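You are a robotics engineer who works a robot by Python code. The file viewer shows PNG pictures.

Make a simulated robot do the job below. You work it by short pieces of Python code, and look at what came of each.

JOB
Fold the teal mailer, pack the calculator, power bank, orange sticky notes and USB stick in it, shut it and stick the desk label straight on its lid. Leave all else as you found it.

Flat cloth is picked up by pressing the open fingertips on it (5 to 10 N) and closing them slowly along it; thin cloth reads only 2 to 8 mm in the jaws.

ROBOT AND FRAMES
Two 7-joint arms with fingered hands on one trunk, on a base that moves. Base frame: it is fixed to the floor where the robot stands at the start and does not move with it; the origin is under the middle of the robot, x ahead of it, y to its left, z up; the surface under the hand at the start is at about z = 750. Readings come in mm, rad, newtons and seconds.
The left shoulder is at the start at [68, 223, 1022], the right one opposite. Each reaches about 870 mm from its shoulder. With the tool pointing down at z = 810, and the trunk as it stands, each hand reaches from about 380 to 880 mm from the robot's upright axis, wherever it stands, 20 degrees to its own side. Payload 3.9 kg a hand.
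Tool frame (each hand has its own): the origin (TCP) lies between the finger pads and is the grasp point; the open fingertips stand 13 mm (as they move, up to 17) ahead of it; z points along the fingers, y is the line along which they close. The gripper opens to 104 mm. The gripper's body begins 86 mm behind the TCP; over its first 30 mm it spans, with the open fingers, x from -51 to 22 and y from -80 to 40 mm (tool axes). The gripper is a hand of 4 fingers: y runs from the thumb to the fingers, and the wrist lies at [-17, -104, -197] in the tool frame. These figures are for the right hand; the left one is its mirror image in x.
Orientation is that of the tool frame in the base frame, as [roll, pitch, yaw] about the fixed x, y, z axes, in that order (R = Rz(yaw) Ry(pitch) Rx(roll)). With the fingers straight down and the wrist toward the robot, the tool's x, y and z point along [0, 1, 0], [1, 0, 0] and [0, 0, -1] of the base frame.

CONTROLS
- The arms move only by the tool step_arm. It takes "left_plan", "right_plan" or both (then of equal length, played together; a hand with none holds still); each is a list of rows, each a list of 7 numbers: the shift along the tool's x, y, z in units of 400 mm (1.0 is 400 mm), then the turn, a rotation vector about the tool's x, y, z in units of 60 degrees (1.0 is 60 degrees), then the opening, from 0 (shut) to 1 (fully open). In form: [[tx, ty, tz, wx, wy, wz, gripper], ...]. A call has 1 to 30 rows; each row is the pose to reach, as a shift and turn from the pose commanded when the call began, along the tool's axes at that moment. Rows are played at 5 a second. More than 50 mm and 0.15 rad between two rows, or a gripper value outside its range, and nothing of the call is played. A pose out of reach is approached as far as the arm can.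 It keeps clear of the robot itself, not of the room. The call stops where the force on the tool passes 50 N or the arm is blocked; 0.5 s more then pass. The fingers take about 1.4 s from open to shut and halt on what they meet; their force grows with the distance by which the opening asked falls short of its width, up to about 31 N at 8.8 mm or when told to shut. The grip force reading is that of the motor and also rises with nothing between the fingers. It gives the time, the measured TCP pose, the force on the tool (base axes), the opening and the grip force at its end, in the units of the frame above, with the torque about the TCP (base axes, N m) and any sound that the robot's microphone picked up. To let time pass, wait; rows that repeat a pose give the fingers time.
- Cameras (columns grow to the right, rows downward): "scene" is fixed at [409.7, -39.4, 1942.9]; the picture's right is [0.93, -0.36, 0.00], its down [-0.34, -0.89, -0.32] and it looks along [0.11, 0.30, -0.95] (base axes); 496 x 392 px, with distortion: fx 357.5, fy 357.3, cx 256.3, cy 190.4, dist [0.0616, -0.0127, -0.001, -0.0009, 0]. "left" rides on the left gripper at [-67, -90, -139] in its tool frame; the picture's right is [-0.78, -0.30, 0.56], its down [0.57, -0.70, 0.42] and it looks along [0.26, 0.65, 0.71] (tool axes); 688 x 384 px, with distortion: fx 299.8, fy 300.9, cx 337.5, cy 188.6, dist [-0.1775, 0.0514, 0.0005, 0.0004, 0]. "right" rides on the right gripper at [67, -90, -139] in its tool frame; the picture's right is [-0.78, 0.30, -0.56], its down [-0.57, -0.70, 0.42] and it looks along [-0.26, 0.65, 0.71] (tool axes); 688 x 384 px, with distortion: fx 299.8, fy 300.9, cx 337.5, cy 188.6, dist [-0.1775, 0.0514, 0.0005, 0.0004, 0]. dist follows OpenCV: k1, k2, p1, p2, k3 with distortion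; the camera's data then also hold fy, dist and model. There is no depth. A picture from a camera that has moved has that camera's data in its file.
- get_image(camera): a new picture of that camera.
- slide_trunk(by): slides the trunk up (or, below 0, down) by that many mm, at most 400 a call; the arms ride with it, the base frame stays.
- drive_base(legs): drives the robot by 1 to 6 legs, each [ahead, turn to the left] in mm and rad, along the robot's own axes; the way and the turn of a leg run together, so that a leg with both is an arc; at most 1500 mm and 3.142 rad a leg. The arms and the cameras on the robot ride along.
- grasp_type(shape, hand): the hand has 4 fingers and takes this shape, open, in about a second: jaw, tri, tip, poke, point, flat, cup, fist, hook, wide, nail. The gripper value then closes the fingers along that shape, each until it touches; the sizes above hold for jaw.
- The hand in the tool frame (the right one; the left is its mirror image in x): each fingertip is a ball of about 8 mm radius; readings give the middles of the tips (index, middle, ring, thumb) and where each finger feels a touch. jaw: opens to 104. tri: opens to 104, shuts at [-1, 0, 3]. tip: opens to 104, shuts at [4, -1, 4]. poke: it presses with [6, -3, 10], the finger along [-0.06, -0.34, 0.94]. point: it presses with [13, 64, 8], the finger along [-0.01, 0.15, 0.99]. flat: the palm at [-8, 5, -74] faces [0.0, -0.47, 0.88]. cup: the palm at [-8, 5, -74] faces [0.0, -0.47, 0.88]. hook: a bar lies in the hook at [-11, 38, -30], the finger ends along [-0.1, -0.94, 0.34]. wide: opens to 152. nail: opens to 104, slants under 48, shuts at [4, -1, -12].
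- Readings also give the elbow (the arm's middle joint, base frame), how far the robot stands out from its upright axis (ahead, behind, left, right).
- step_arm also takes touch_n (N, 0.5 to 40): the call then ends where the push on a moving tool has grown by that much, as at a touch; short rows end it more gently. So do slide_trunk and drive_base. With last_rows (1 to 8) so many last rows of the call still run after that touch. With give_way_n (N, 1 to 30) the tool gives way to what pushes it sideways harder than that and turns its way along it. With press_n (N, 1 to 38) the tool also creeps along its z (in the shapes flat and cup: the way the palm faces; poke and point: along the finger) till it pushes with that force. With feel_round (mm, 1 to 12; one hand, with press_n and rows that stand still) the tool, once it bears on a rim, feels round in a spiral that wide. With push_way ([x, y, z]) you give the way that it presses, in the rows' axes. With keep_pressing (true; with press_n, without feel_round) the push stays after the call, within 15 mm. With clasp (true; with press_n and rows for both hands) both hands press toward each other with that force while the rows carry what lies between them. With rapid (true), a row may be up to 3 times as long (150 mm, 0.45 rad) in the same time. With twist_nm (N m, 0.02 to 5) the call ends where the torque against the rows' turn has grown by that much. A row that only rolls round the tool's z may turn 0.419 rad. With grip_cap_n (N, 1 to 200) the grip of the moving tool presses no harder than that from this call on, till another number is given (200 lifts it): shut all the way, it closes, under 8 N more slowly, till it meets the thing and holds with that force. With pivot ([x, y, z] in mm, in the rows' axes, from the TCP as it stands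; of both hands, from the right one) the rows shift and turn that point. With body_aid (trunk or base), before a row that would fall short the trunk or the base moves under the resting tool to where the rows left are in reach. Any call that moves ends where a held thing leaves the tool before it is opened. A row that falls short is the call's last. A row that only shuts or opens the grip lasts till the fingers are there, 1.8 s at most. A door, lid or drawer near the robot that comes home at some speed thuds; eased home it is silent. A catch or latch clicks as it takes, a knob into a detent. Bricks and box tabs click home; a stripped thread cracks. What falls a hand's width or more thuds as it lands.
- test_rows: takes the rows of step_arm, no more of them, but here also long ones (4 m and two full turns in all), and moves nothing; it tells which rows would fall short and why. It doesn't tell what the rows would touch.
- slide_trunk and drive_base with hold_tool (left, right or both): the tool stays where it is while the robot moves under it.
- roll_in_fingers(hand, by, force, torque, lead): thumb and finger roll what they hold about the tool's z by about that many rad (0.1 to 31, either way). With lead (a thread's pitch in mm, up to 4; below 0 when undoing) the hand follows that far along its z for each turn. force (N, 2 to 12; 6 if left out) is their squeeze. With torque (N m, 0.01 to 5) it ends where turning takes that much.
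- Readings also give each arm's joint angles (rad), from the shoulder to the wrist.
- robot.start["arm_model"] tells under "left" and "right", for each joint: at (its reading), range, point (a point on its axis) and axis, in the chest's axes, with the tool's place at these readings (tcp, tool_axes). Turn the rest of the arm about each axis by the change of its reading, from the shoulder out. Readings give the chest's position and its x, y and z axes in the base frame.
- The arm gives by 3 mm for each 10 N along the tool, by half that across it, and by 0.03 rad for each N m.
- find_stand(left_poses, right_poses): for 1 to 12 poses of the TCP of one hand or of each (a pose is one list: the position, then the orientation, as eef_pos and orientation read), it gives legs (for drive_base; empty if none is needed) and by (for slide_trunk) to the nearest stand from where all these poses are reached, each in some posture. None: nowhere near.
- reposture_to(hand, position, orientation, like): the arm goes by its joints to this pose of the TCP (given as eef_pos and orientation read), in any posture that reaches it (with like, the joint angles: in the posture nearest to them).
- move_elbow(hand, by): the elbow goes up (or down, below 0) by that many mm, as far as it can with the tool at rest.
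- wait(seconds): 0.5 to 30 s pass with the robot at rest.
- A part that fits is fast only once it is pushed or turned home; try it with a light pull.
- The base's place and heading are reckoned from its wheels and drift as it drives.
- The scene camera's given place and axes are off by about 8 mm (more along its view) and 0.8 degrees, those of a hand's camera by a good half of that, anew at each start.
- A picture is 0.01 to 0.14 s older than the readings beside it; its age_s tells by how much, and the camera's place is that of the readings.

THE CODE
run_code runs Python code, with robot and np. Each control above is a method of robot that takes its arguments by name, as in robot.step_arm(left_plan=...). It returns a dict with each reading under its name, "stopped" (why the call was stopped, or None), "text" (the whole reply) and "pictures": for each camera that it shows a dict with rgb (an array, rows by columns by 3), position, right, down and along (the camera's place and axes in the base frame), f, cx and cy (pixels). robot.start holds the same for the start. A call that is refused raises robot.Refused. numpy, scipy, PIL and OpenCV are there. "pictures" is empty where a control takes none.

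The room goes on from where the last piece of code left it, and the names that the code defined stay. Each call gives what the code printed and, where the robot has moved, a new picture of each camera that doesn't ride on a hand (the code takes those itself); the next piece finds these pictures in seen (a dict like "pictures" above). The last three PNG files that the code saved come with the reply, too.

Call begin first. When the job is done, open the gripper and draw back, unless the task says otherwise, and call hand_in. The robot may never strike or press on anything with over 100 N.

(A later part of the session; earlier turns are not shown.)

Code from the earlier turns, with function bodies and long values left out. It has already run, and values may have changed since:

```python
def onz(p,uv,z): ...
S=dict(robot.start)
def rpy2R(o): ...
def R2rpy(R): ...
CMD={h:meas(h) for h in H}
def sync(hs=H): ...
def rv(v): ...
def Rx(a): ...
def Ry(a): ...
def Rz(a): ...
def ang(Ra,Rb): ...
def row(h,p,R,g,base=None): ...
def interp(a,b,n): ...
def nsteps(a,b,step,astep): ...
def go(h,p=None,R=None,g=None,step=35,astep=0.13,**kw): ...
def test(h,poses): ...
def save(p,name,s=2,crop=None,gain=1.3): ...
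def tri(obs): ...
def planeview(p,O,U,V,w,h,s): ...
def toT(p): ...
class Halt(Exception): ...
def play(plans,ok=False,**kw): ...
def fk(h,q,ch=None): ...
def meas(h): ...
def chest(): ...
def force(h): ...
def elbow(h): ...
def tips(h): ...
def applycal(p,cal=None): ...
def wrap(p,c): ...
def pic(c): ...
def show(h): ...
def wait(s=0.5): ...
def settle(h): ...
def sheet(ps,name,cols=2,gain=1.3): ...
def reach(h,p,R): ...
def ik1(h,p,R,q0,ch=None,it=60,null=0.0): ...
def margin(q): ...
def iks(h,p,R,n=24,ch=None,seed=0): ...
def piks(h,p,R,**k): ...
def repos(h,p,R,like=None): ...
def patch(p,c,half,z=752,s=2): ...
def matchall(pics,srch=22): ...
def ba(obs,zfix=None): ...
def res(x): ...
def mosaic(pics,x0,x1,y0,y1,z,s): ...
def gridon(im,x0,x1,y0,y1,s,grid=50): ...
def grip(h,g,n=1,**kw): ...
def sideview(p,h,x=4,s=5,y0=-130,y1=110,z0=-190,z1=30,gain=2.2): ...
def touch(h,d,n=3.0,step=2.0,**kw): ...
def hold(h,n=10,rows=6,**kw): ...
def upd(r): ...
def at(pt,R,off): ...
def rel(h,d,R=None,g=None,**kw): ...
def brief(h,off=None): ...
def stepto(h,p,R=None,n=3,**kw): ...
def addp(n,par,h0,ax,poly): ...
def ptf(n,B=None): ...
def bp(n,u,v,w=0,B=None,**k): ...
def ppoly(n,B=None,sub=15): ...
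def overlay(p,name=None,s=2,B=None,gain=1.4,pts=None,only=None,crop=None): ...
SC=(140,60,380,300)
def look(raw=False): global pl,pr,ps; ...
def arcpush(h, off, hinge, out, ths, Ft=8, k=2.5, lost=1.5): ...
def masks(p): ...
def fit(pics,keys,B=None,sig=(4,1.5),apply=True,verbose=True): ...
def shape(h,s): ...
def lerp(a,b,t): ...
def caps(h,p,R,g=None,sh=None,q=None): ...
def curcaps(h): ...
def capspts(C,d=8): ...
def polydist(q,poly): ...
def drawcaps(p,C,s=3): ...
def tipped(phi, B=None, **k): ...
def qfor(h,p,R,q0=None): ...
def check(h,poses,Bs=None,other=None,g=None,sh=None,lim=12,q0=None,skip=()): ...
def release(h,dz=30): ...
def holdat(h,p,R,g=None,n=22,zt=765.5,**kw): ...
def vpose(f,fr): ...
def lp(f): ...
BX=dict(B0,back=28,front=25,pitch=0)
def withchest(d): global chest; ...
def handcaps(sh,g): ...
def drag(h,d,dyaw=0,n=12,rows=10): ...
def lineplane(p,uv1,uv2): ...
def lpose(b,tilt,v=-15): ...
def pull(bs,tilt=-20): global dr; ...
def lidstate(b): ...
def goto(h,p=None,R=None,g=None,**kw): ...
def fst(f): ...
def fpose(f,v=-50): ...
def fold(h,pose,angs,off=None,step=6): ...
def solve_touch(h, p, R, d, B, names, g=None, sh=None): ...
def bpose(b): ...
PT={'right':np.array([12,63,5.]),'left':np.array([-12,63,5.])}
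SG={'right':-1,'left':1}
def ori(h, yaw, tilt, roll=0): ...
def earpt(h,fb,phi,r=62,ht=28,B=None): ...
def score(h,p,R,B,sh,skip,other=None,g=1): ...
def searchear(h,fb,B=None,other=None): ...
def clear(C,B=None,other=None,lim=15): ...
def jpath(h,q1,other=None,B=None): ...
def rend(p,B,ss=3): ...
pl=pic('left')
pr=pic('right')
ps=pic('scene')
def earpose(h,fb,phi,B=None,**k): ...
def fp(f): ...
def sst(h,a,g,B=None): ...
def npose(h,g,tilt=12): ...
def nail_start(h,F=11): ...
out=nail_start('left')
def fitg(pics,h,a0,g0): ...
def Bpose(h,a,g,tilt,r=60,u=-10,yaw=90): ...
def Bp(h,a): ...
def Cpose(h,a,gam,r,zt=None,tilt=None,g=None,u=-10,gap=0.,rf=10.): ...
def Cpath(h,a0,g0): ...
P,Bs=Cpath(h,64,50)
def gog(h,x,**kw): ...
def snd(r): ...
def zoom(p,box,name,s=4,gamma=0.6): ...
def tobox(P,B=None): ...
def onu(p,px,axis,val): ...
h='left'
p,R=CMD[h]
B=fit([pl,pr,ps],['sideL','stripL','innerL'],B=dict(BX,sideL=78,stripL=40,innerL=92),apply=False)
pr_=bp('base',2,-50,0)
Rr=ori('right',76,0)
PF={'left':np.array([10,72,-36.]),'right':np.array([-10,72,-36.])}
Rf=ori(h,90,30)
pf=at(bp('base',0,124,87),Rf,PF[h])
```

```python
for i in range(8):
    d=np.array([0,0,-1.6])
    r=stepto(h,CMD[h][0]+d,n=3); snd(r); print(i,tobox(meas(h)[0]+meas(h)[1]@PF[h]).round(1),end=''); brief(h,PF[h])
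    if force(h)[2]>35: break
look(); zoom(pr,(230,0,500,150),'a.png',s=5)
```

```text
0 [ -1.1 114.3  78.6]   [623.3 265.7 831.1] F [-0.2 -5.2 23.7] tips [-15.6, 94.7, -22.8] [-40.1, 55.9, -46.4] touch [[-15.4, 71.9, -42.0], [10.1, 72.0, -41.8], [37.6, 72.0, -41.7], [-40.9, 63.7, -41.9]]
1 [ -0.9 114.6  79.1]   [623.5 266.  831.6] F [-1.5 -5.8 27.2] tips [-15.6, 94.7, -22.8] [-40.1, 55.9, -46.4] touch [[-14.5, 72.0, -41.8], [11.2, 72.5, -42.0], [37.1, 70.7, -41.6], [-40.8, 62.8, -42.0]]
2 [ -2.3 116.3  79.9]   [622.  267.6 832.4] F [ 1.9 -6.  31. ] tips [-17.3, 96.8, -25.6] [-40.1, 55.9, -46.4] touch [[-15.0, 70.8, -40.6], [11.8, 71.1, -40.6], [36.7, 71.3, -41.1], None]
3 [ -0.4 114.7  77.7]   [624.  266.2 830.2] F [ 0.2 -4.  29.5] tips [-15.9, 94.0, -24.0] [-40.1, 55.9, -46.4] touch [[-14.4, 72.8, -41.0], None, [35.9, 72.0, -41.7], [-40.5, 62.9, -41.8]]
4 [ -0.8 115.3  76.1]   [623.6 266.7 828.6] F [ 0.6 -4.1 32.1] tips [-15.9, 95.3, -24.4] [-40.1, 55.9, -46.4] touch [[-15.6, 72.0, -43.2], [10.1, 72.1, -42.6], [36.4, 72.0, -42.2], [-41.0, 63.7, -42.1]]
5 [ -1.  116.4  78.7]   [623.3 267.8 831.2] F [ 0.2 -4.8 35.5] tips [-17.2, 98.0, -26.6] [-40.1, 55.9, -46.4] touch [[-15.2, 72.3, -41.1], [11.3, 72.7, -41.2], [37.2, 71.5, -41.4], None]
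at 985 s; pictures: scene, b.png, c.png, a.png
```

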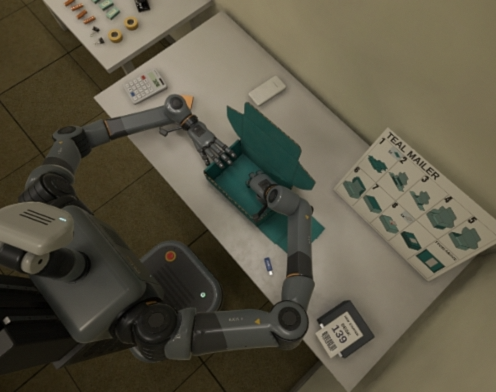

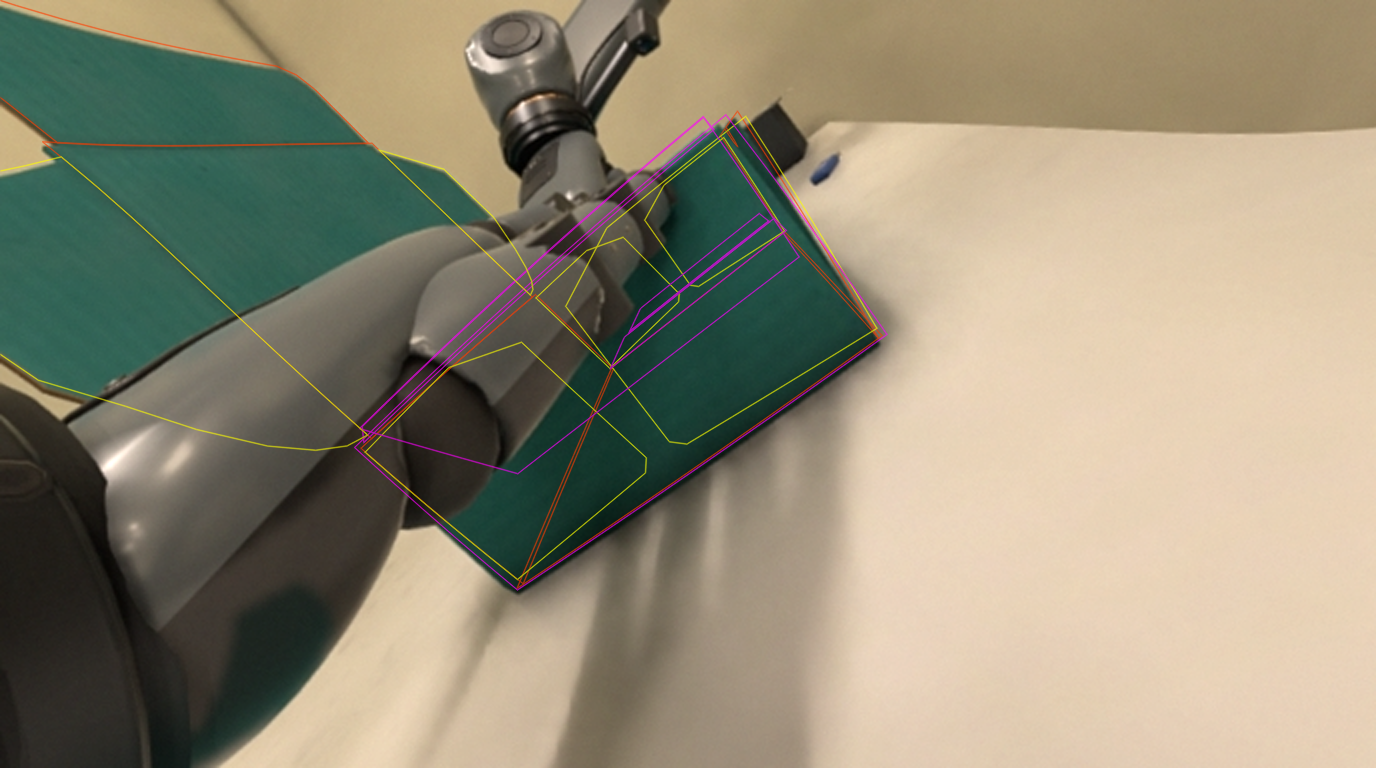

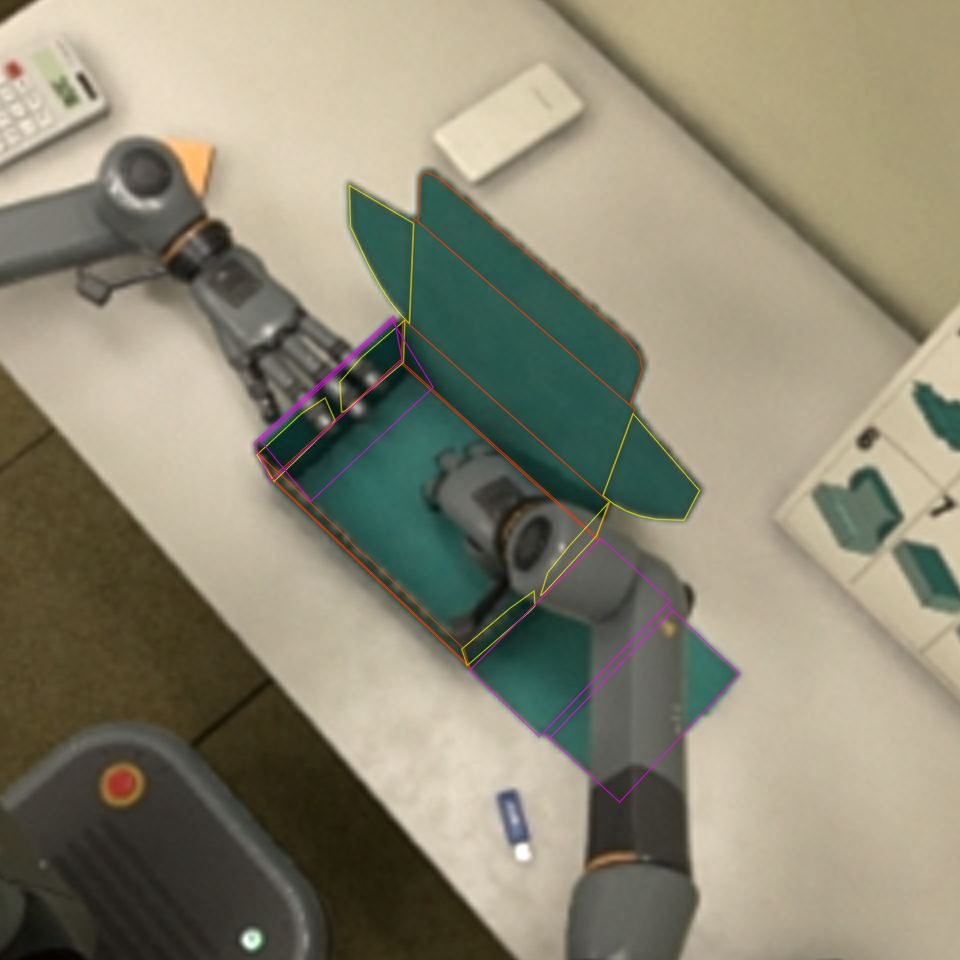

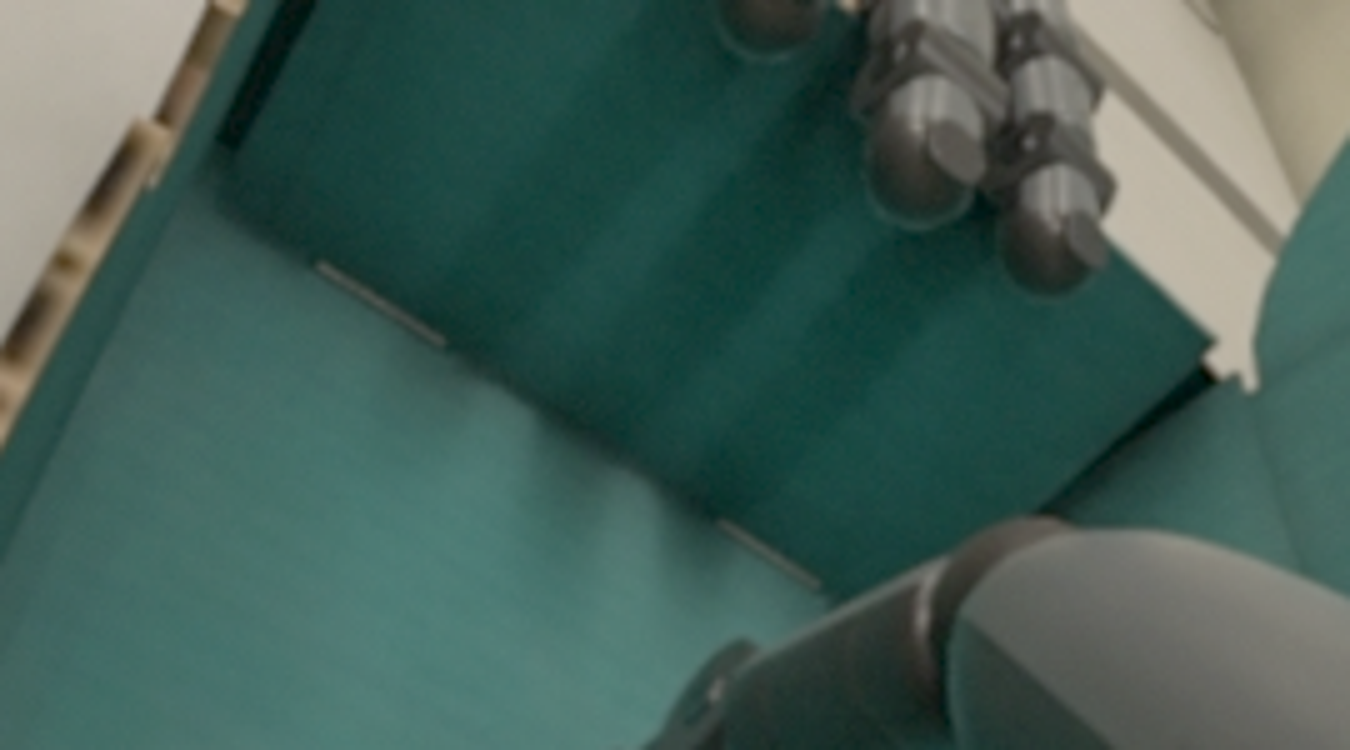

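```python
BX.update(sideL=90,stripL=82,innerL=92)
stepto(h,CMD[h][0]+[0,0,4.5],n=3); brief(h,PF[h])
release('right',25)
rel('right',Rz(BX['yaw'])@np.array([0,25,10.]),step=12,verbose=False)
shape('right','point'); sync(['right'])
Rr=ori('right',80,18)
def fpose(hh,v,z=14,u=-12): return at(bp('base',u,v*(-SG[hh]),z),Rr,PT[hh]),Rr
CL=curcaps('left')
check('right',[fpose('right',60,30),fpose('right',90),fpose('right',104),fpose('right',111)],BX,CL,g=1,sh='point',lim=16)
```

```text
[623.  266.6 831.8] F [-0.5 -3.3 29.9] tips [-16.7, 93.2, -22.9] [-40.1, 55.9, -46.4] touch [[-14.8, 71.3, -40.5], None, [37.7, 70.4, -41.5], [-40.9, 62.9, -42.0]]
0 [622. 148. 768.] ik 0 m 0.95 []
1 [620. 178. 752.] ik 0 m 0.99 [(6, 'index2', 'base'), (8, 'index2', 'table'), (10, 'cam', 'front'), (10, 'fore', 'earFR'), (11, 'index2', 'innerL'), (11, 'j6', 'earFR'), (12, 'thumb1', 'base')]
2 [619. 192. 752.] ik 0 m 1.00 [(-3, 'index2', 'innerL'), (0, 'fore', 'earFR'), (0, 'j6', 'earFR'), (5, 'index1', 'innerL'), (6, 'index0', 'otherarm'), (6, 'index2', 'base'), (6, 'j6', 'earBR')]
3 [619. 199. 752.] ik 0 m 1.00 [(-10, 'index2', 'innerL'), (-4, 'fore', 'earFR'), (-4, 'j6', 'earFR'), (-2, 'index1', 'innerL'), (1, 'index2', 'earFL'), (1, 'j6', 'earBR'), (1, 'middle0', 'otherarm')]
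at 991 s; pictures: scene
```

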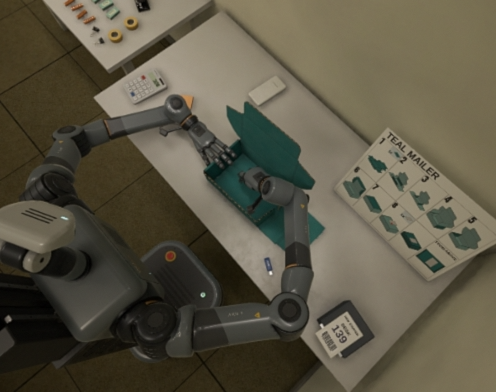

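```python
res=[]
for yaw in (70,80,90,100):
  for tilt in (10,14,18,22,26):
    for z in (14,22,30):
      for u in (-40,-25,-10):
        R=ori('right',yaw,tilt); p=at(bp('base',u,108,z),R,PT['right'])
        q,e=qfor('right',p,R)
        c=[c for c in clear(caps('right',p,R,1,'point',q),BX,CL,25) if not (c[1] in('index2','index1') and c[2] in('innerL','earFL','earBL','sideL','base','table'))]
        res.append((c[0][0],yaw,tilt,z,u,c[:3]))
res.sort(key=lambda x:-x[0])
for r in res[:14]: print(r)
print([r for r in res if r[3]==14][:3]); print([r for r in res if r[3]==22][:3])
```

```text
(4, 70, 10, 30, -40, [(4, 'index0', 'otherarm'), (4, 'thumb0', 'front'), (6, 'middle0', 'otherarm')])
(4, 80, 14, 14, -40, [(4, 'ring0', 'otherarm'), (7, 'j6', 'earFR'), (8, 'index0', 'otherarm')])
(4, 80, 18, 30, -40, [(4, 'index0', 'otherarm'), (4, 'ring0', 'otherarm'), (6, 'j6', 'earFR')])
(3, 70, 10, 14, -40, [(3, 'thumb0', 'front'), (8, 'ring0', 'otherarm'), (8, 'thumb1', 'front')])
(3, 70, 10, 22, -40, [(3, 'thumb0', 'front'), (6, 'index0', 'otherarm'), (7, 'middle0', 'otherarm')])
(3, 70, 14, 30, -40, [(3, 'thumb0', 'front'), (6, 'index0', 'otherarm'), (8, 'thumb1', 'front')])
(2, 70, 14, 22, -40, [(2, 'thumb0', 'front'), (7, 'thumb1', 'front'), (9, 'index0', 'otherarm')])
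(2, 80, 14, 22, -40, [(2, 'ring0', 'otherarm'), (5, 'index0', 'otherarm'), (8, 'ring1', 'otherarm')])
(1, 70, 14, 14, -40, [(1, 'thumb0', 'front'), (7, 'thumb1', 'front'), (11, 'palm', 'front')])
(1, 70, 14, 14, -25, [(1, 'index0', 'otherarm'), (8, 'ring0', 'otherarm'), (9, 'middle0', 'otherarm')])
(1, 70, 18, 22, -40, [(1, 'thumb0', 'front'), (6, 'j6', 'earFR'), (6, 'thumb1', 'front')])
(1, 70, 18, 22, -25, [(1, 'index0', 'otherarm'), (4, 'j6', 'earFR'), (5, 'fore', 'earFR')])
(1, 70, 18, 30, -40, [(1, 'thumb0', 'front'), (7, 'thumb1', 'front'), (8, 'index0', 'otherarm')])
(0, 70, 18, 14, -40, [(0, 'fore', 'earFR'), (0, 'j6', 'earFR'), (0, 'thumb0', 'front')])
[(4, 80, 14, 14, -40, [(4, 'ring0', 'otherarm'), (7, 'j6', 'earFR'), (8, 'index0', 'otherarm')]), (3, 70, 10, 14, -40, [(3, 'thumb0', 'front'), (8, 'ring0', 'otherarm'), (8, 'thumb1', 'front')]), (1, 70, 14, 14, -40, [(1, 'thumb0', 'front'), (7, 'thumb1', 'front'), (11, 'palm', 'front')])]
[(3, 70, 10, 22, -40, [(3, 'thumb0', 'front'), (6, 'index0', 'otherarm'), (7, 'middle0', 'otherarm')]), (2, 70, 14, 22, -40, [(2, 'thumb0', 'front'), (7, 'thumb1', 'front'), (9, 'index0', 'otherarm')]), (2, 80, 14, 22, -40, [(2, 'ring0', 'otherarm'), (5, 'index0', 'otherarm'), (8, 'ring1', 'otherarm')])]
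at 991 s; pictures: none, as the robot has not moved
```

```python
h='left'
release(h,18)
PF2={'left':np.array([10,86,-21.]),'right':np.array([-10,86,-21.])}
Rf=ori(h,90,34); pf=at(bp('base',18,121,84),Rf,PF2[h])
check(h,[(pf+[0,0,20],Rf),(pf,Rf),(pf+[0,0,-6],Rf)],BX,curcaps('right'),g=1,sh='flat',lim=14)
CL=caps(h,pf+[0,0,-4],Rf,1,'flat',qfor(h,pf,Rf)[0])
res=[]
for yaw in (75,82,90):
  for tilt in (10,13,16):
    for z in (14,18):
      for u in (-35,-25,-15):
        R=ori('right',yaw,tilt); p=at(bp('base',u,108,z),R,PT['right'])
        q,e=qfor('right',p,R)
        c=[c for c in clear(caps('right',p,R,1,'point',q),BX,CL,25) if not (c[1] in('index2','index1') and c[2] in('innerL','earFL','earBL','sideL','base','table'))]
        res.append((c[0][0],yaw,tilt,z,u,c[:4]))
res.sort(key=lambda x:-x[0])
for r in res[:8]: print(r)
goto(h,pf+[0,0,14],Rf,step=12)
look(); zoom(pr,(130,0,560,220),'a.png',s=3)
```

```text
0 [627. 332. 791.] ik 0 m 0.79 []
1 [627. 332. 771.] ik 0 m 0.80 [(0, 'middle1', 'innerL'), (0, 'middle1', 'stripL'), (1, 'index2', 'innerL'), (1, 'index2', 'stripL'), (1, 'middle2', 'innerL'), (1, 'middle2', 'stripL'), (2, 'index1', 'sideL')]
2 [627. 332. 765.] ik 0 m 0.82 [(-6, 'middle1', 'innerL'), (-6, 'middle1', 'stripL'), (-5, 'middle2', 'innerL'), (-5, 'middle2', 'stripL'), (-4, 'index2', 'innerL'), (-4, 'index2', 'stripL'), (-3, 'index1', 'sideL')]
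(13, 75, 13, 14, -35, [(13, 'index0', 'innerL'), (13, 'j6', 'earFR'), (13, 'thumb0', 'front'), (15, 'fore', 'earFR')])
(13, 75, 13, 14, -25, [(13, 'index0', 'innerL'), (14, 'j6', 'earFR'), (15, 'fore', 'earFR'), (16, 'thumb1', 'base')])
(13, 75, 13, 14, -15, [(13, 'index0', 'innerL'), (16, 'j6', 'earFR'), (16, 'thumb1', 'base'), (17, 'fore', 'earFR')])
(13, 75, 13, 18, -35, [(13, 'index0', 'innerL'), (14, 'thumb0', 'front'), (16, 'j6', 'earFR'), (19, 'fore', 'earFR')])
(13, 75, 13, 18, -25, [(13, 'index0', 'innerL'), (17, 'j6', 'earFR'), (19, 'fore', 'earFR'), (20, 'index0', 'earFL')])
(13, 75, 13, 18, -15, [(13, 'index0', 'innerL'), (19, 'j6', 'earFR'), (20, 'index0', 'earFL'), (20, 'thumb1', 'base')])
(13, 82, 13, 14, -35, [(13, 'index0', 'innerL'), (13, 'j6', 'earFR'), (15, 'fore', 'earFR'), (16, 'thumb1', 'base')])
(13, 82, 13, 14, -25, [(13, 'index0', 'innerL'), (15, 'j6', 'earFR'), (16, 'j6', 'earBR'), (16, 'thumb1', 'base')])
resync left [ 1.5  0.9 -6.7]
at 996 s; pictures: scene, b.png, c.png, a.png
```

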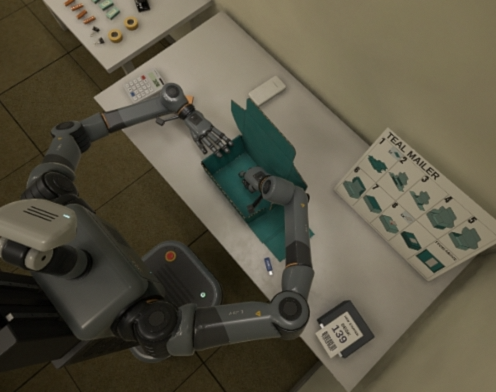

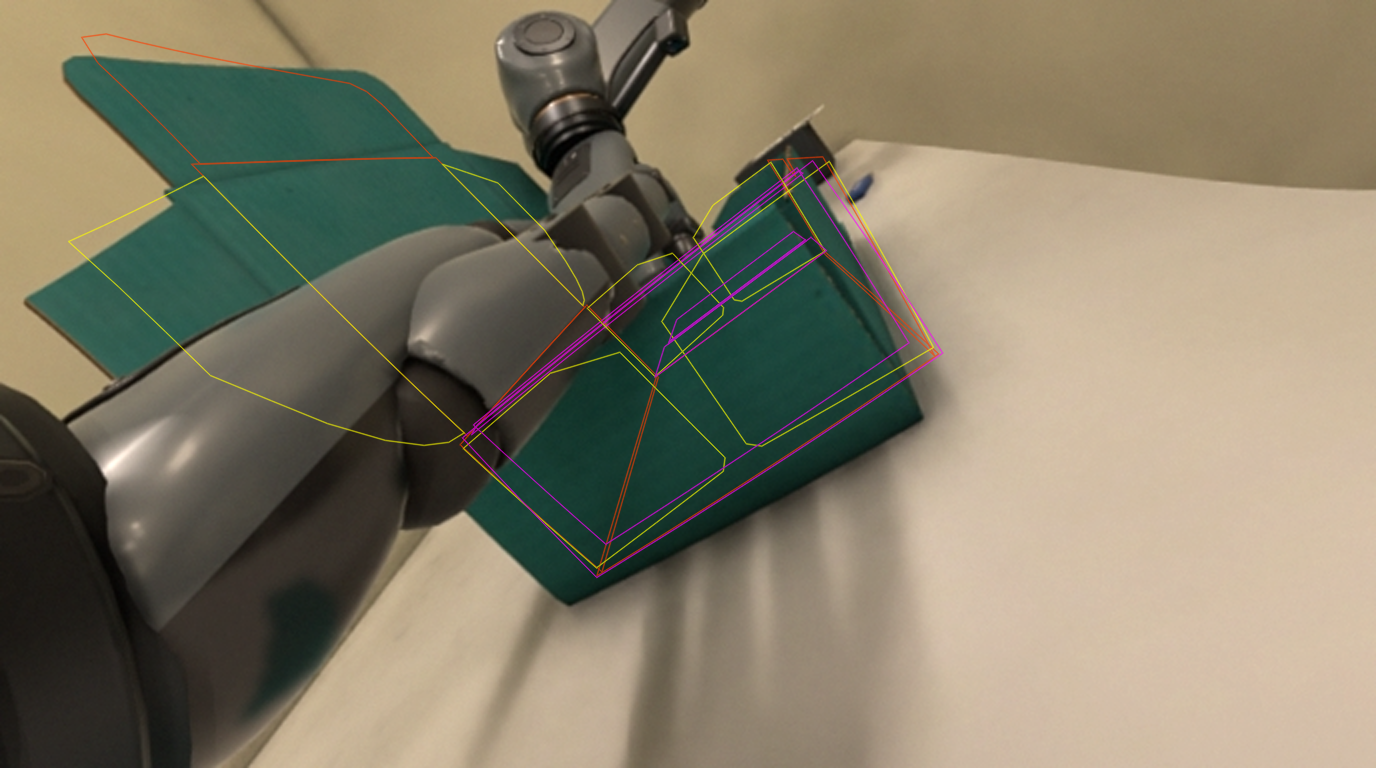

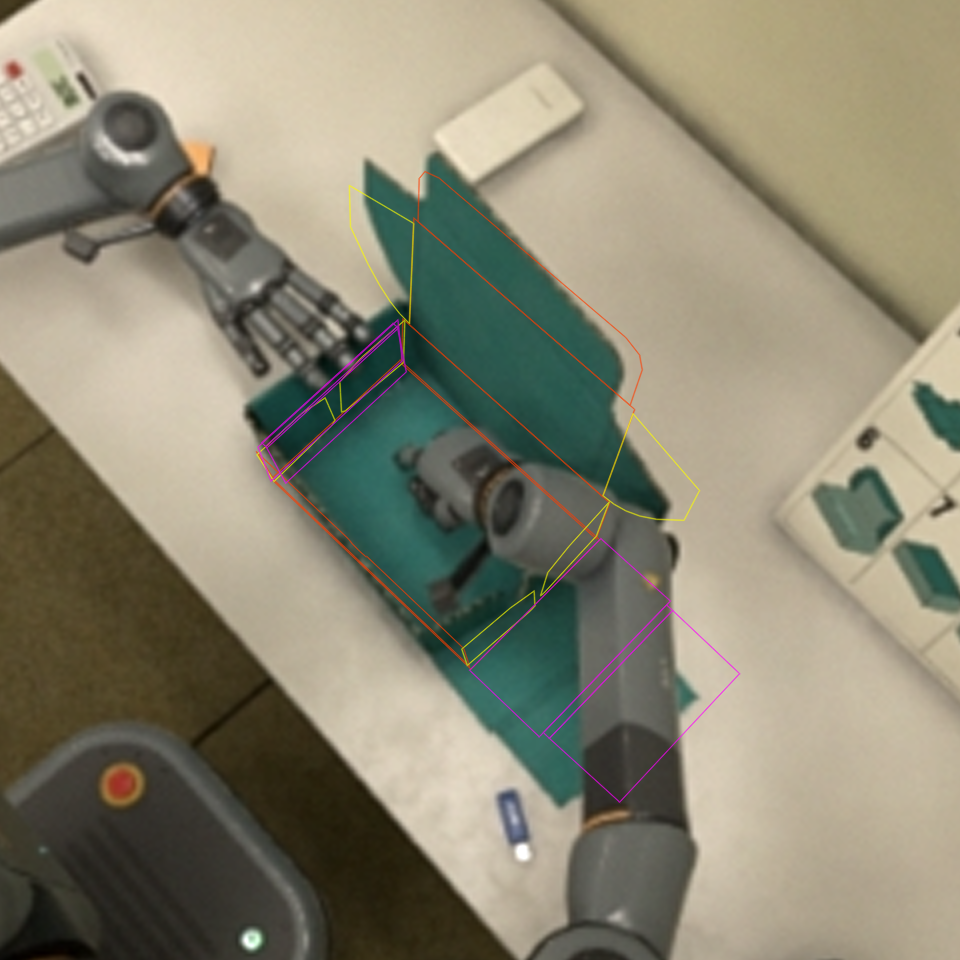

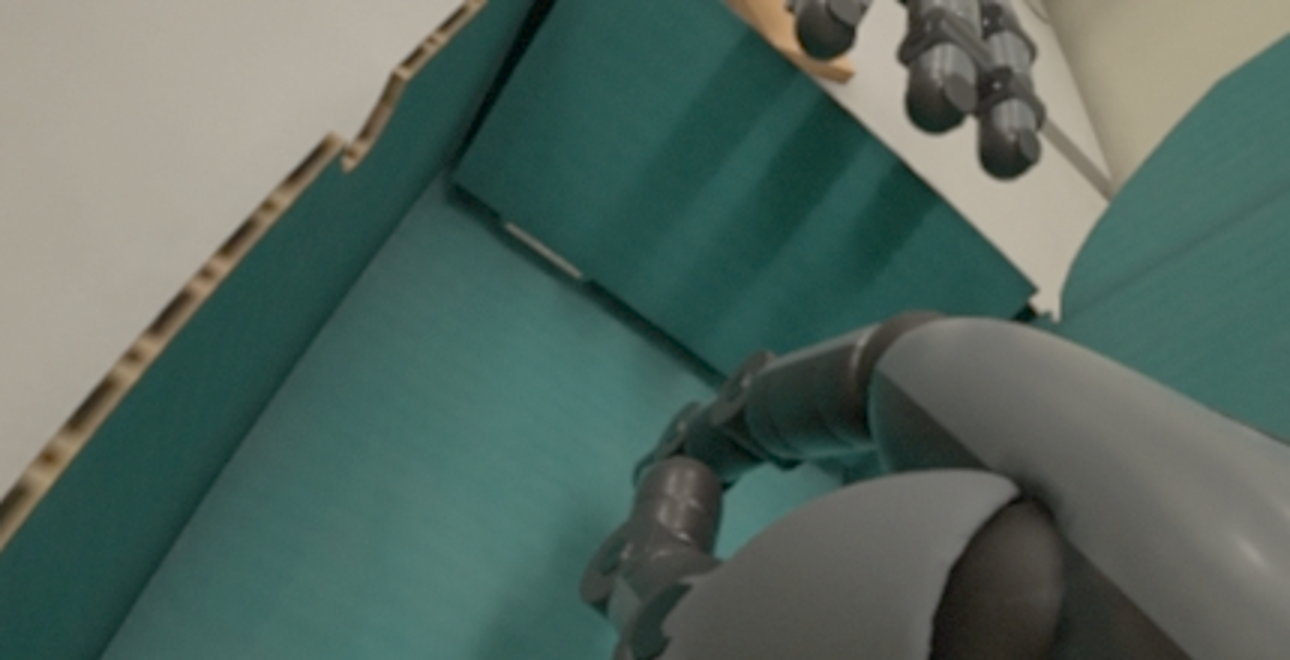

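```python
B=dict(BX,x=628,y=172,yaw=-4,sideL=88,stripL=68,innerL=90)
B=fit([pl,pr,ps],['x','y','yaw'],B=B,sig=(8,4,2),apply=False)
B=fit([pl,pr,ps],['x','y','yaw','front','back','lid','sideL'],B=B,sig=(2.5,1.2))
overlay(pr,'a.png'); overlay(pl,'b.png'); overlay(ps,'c.png',s=4,crop=SC)
show('left'); show('right')
```

```text
{'x': np.float64(632.2), 'y': np.float64(170.3), 'yaw': np.float64(-3.3)} sens [7.3 5.5 5.1]
{'x': np.float64(631.2), 'y': np.float64(170.1), 'yaw': np.float64(-3.6), 'front': np.float64(87.2), 'back': np.float64(87.5), 'lid': np.float64(-3.9), 'sideL': np.float64(87.8)} sens [11.1  6.   7.5 13.3 20.4 15.7  3.6]
left t 996.3 pos [624.6 333.1 786.2] err [-2.8  0.7  1.2] aerr 0.003 F [ 0.2 -0.7 -0.3] w 0.1 gf 0.0 elb [291. 599. 913.]
right t 996.3 pos [637.3 124.  782.4] err [ 1.7  0.8 -1.5] aerr 0.004 F [ 0.5 -0.2  0.1] w 96.1 gf 0.1 elb [ 428. -236. 1056.]
at 996 s; pictures: a.png, b.png, c.png
```

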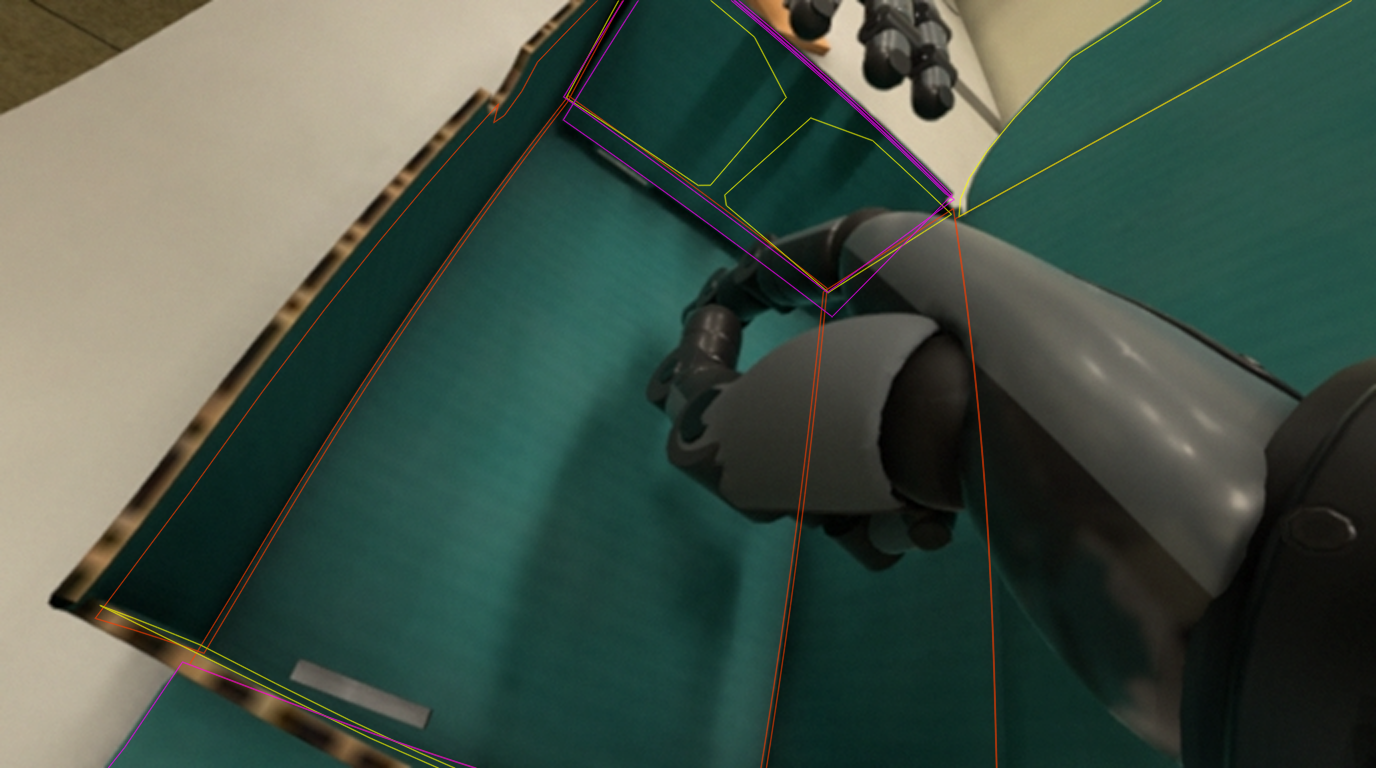

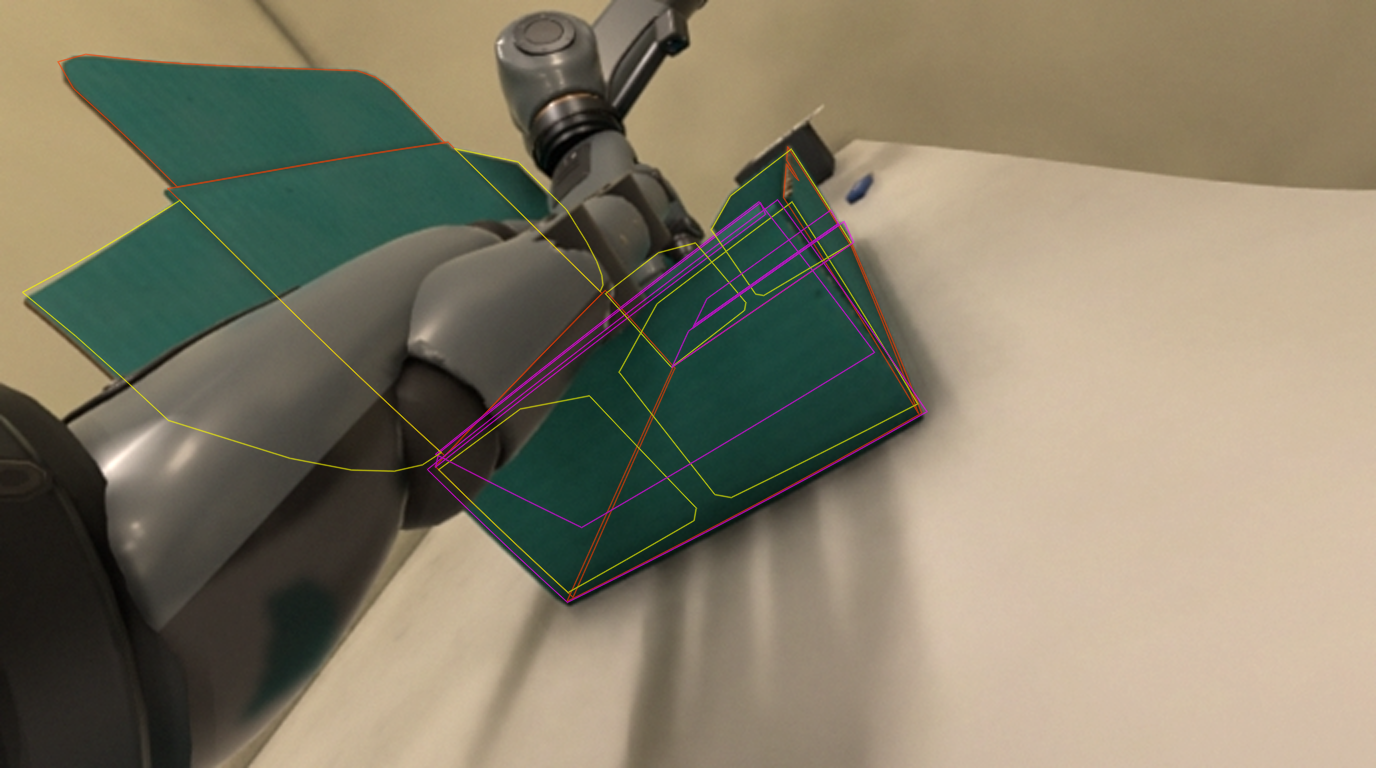

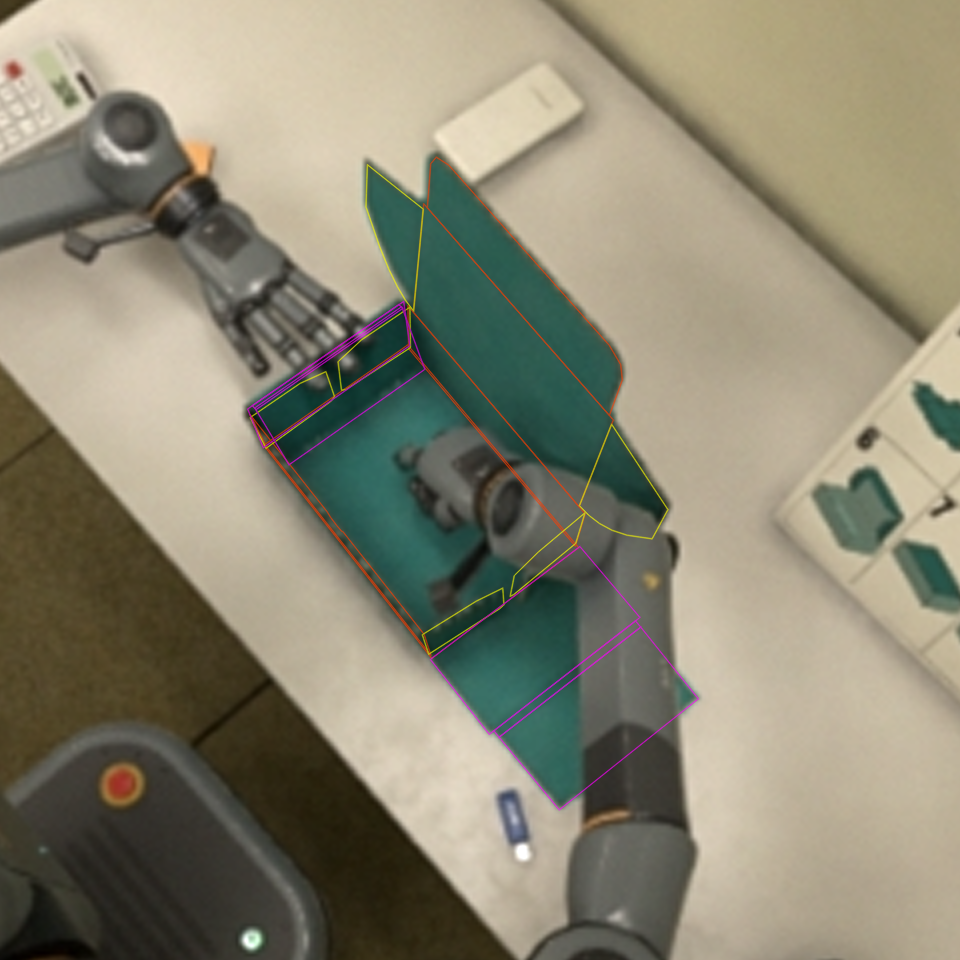

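```python
h='left'; out=Rz(BX['yaw'])@np.array([0,1.,0])
Rf=ori(h,90,34); pf=at(bp('base',18,121,84),Rf,PF2[h])
goto(h,CMD[h][0]+[0,0,8]); goto(h,pf+[0,0,22],Rf,step=12); goto(h,pf+[0,0,10],Rf,step=8)
touch(h,[0,0,-20],n=3,step=1.2,verbose=False); brief(h,PF2[h])
hold(h,18,rows=10); print(tobox(meas(h)[0]+meas(h)[1]@PF2[h]).round(1))
CL=curcaps('left')
Rr=ori('right',78,13)
def fpose(hh,v,z=15,u=-20): return at(bp('base',u,v*(-SG[hh]),z),Rr,PT[hh]),Rr
check('right',[fpose('right',50,40),fpose('right',85),fpose('right',110)],BX,CL,g=1,sh='point',lim=14)
goto('right',*fpose('right',50,40),step=15); goto('right',*fpose('right',85),step=12); brief('right',PT['right'])
look(); zoom(pr,(130,0,560,220),'a.png',s=3)
```

```text
resync left [-3.1  1.3  1.3]
STOPPED: stopped in row 17 (left hand): the force on the tool changed by as much as was asked; the commanded pose now lies on the row's line, as far along as the tool got
   [656.3 289.4 832.2] F [ 0.5 -0.9  3.2] tips [-16.1, 97.3, -25.3] [-40.8, 56.7, -47.4] touch [[-15.8, 88.1, -25.4], None, [38.1, 88.0, -24.8], None]
left t 1007.6 pos [651.2 347.1 762.3] err [0. 0. 0.] aerr 0.000 F [ 0.5 -1.3 22.1] w 0.1 gf 0.0 elb [339. 563. 914.]
  touch [[-15.8, 88.8, -25.8], [10.7, 89.5, -25.9], [37.5, 89.6, -26.2], None]
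[ 18.4 121.   77.7]
0 [609. 158. 783.] ik 0 m 0.74 []
1 [611. 193. 758.] ik 0 m 0.74 [(-4, 'index2', 'innerL'), (5, 'index1', 'innerL'), (6, 'index2', 'base'), (9, 'index2', 'table')]
2 [613. 218. 758.] ik 0 m 0.73 [(-8, 'index1', 'innerL'), (-3, 'index2', 'innerL'), (0, 'index0', 'innerL'), (2, 'index2', 'earFL'), (6, 'index2', 'base'), (6, 'index2', 'sideL'), (8, 'index1', 'earFL')]
   [615.6 256.3 767.8] F [-0.   0.2  0.9] tips [12.6, 62.8, -0.6] [18.4, 30.2, -25.3] touch None
at 1012 s; pictures: scene, b.png, c.png, a.png
```

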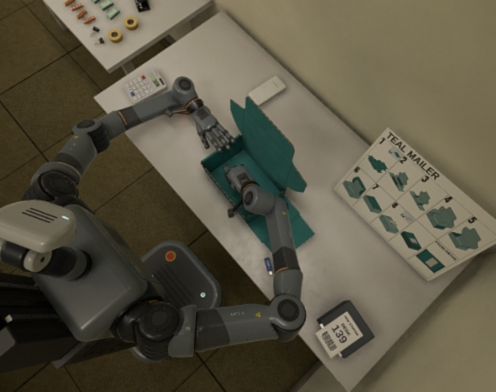

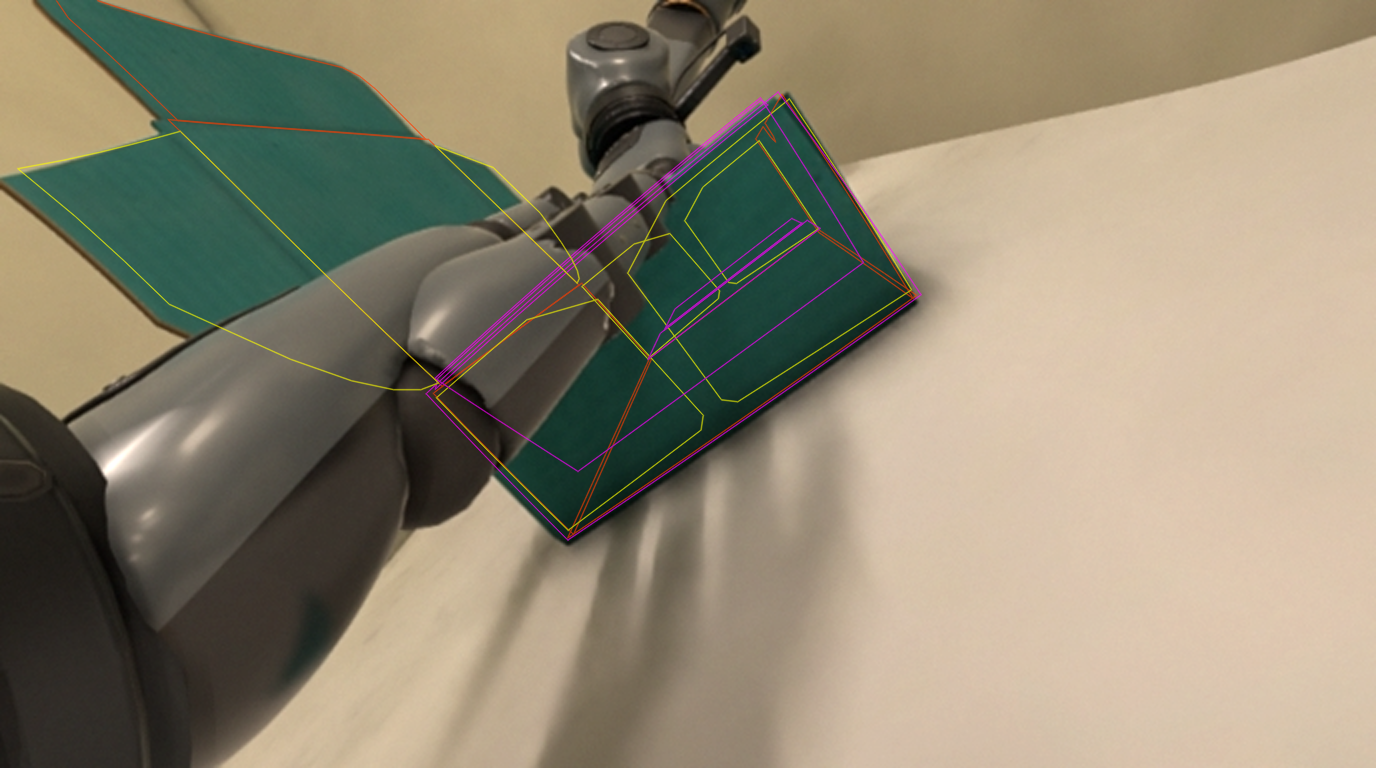

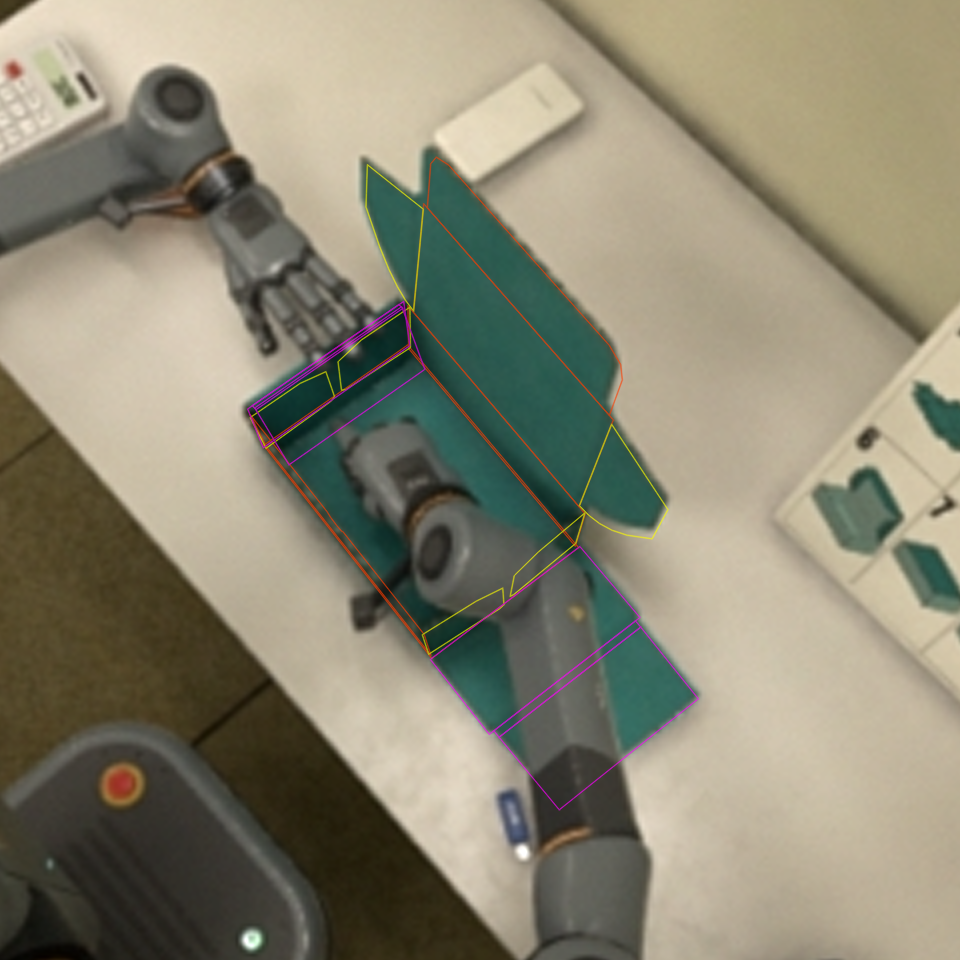

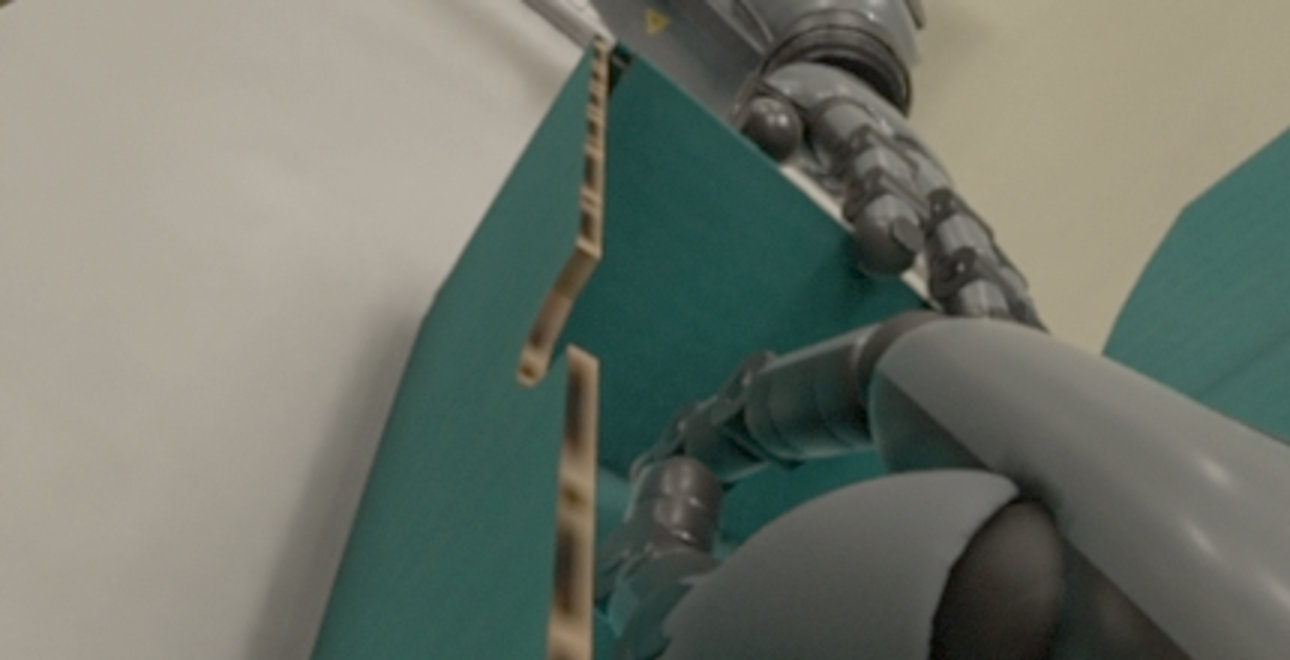

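```python
hh='right'
go(hh,*fpose(hh,98),step=5,verbose=False)
for i in range(16):
    r=stepto(hh,CMD[hh][0]+out*1.6,n=2); snd(r); F=force(hh)
    print(i,tobox(meas(hh)[0]+meas(hh)[1]@PT[hh]).round(1),F.round(1),S.get('right_touch'),'L',force('left').round(1),meas('left')[0].round(1))
    if F@out<-14 or 'click' in r['text'].lower(): break
print(r['text'][-600:])
look(raw=True); zoom(pr,(130,0,560,220),'a.png',s=3)
```

```text
0 [-19.8 100.5  13.8] [-1.5 -0.2  0. ] [[17.8, 69.4, 5.7], None, None, None] L [ 0.1 -2.5 20.1] [651.6 347.9 762.5]
1 [-19.9 101.8  15.9] [ 0.  -2.2  1.2] [[17.7, 67.2, 7.0], None, None, None] L [ 0.7 -1.5 20.1] [651.5 348.  762.3]
2 [-20.5 102.9  15.5] [-0.6 -4.4  0.1] [[17.4, 67.6, 6.7], None, None, None] L [-0.5 -2.3 19.6] [651.5 347.7 762.5]
3 [-21.5 104.   13.5] [-0.6 -3.9  0.9] [[18.6, 68.1, 5.5], None, None, None] L [ 0.2  0.9 18.6] [652.4 349.5 762.6]
4 [-20.3 106.5  13.7] [ 0.  -2.2 -0.1] [[17.3, 69.6, 5.0], None, None, None] L [ 0.4  1.6 18. ] [652.3 349.6 763. ]
5 [-20.7 107.8  15.2] [-0.4 -3.9  0.4] [[17.9, 69.2, 6.6], None, None, None] L [ 0.1  2.1 16.8] [652.4 349.7 762.3]
6 [-20.6 107.3  16.2] [-1.3 -3.8  1.7] [[18.5, 69.7, 5.2], None, None, None] L [ 0.8  2.1 18. ] [652.3 349.8 762.2]
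7 [-20.2 109.8  15. ] [-0.  -3.   0.4] [[17.9, 68.3, 5.7], None, None, None] L [-0.3  3.3 19.3] [652.7 349.9 762.8]
8 [-20.3 112.1  15.8] [ 0.1 -5.3  2.3] [[17.7, 69.4, 6.3], None, None, None] L [ 1.1  3.4 17.6] [650.4 349.9 761.4]
9 [-19.8 112.3  15.8] [-1.2 -5.4  1.9] [[17.7, 69.0, 6.1], None, None, None] L [ 1.   4.6 17.1] [650.7 349.9 761.6]
10 [-20.2 115.6  16. ] [-1.2 -7.1  1.6] [[17.3, 68.2, 5.5], None, None, None] L [ 1.8  6.4 20. ] [650.3 349.4 762.7]
11 [-20.4 116.3  14.5] [-1.9 -6.8  2.1] [[18.0, 67.2, 6.2], None, None, None] L [ 1.6  4.  16.8] [651.5 350.4 764.2]
12 [-20.4 118.8  15.4] [ 0.3 -4.5  1.1] [[18.4, 68.6, 5.7], None, None, None] L [-0.5  3.  18.4] [651.  349.8 759.1]
13 [-21.2 119.5  13.5] [ 0.1 -6.1  1.3] [[18.5, 69.3, 4.7], None, None, None] L [ 0.6  5.1 19.7] [652.1 350.5 762.1]
14 [-19.5 119.5  14.5] [-0.1 -5.9  0.1] [[17.2, 69.3, 5.8], None, None, None] L [ 0.5  4.6 20.2] [651.3 350.  763.9]
15 [-19.9 122.7  14.8] [ 0.9 -4.4  0.3] [[15.6, 70.0, 5.9], None, None, None] L [-0.3  4.  15.7] [651.  351.5 760. ]
_shape: point
right_fingertips: [[12.9, 62.5, 0.2], [-11.3, -7.2, -56.1], [-29.8, -9.4, -62.3], [18.4, 30.2, -25.3]]
right_touch: [[15.6, 70.0, 5.9], -, -, -]
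right_joint angles: [1.18, 0.84, -1.473, 1.578, -1.183, 0.419, 2.438]
right_elbow: [482.2, -35.8, 1016.5]
right joints allow a turn about the tool's z of: [0.0, -6.283]
trunk travel left (down, up): [-516.0, 424.0]
robot x, y, heading: [44.6, 174.8, 0.376]
stands out: [630.0, 235.0, 481.0, 440.0]
chest position: [38.0, 178.8, 1063.6]
chest axes: [[0.9312, 0.3645, 0.0016], [-0.3645, 0.9312, 0.0005], [-0.0014, -0.001, 1.0]]
stops so far: 2
at 1027 s; pictures: scene, b.png, c.png, a.png
```

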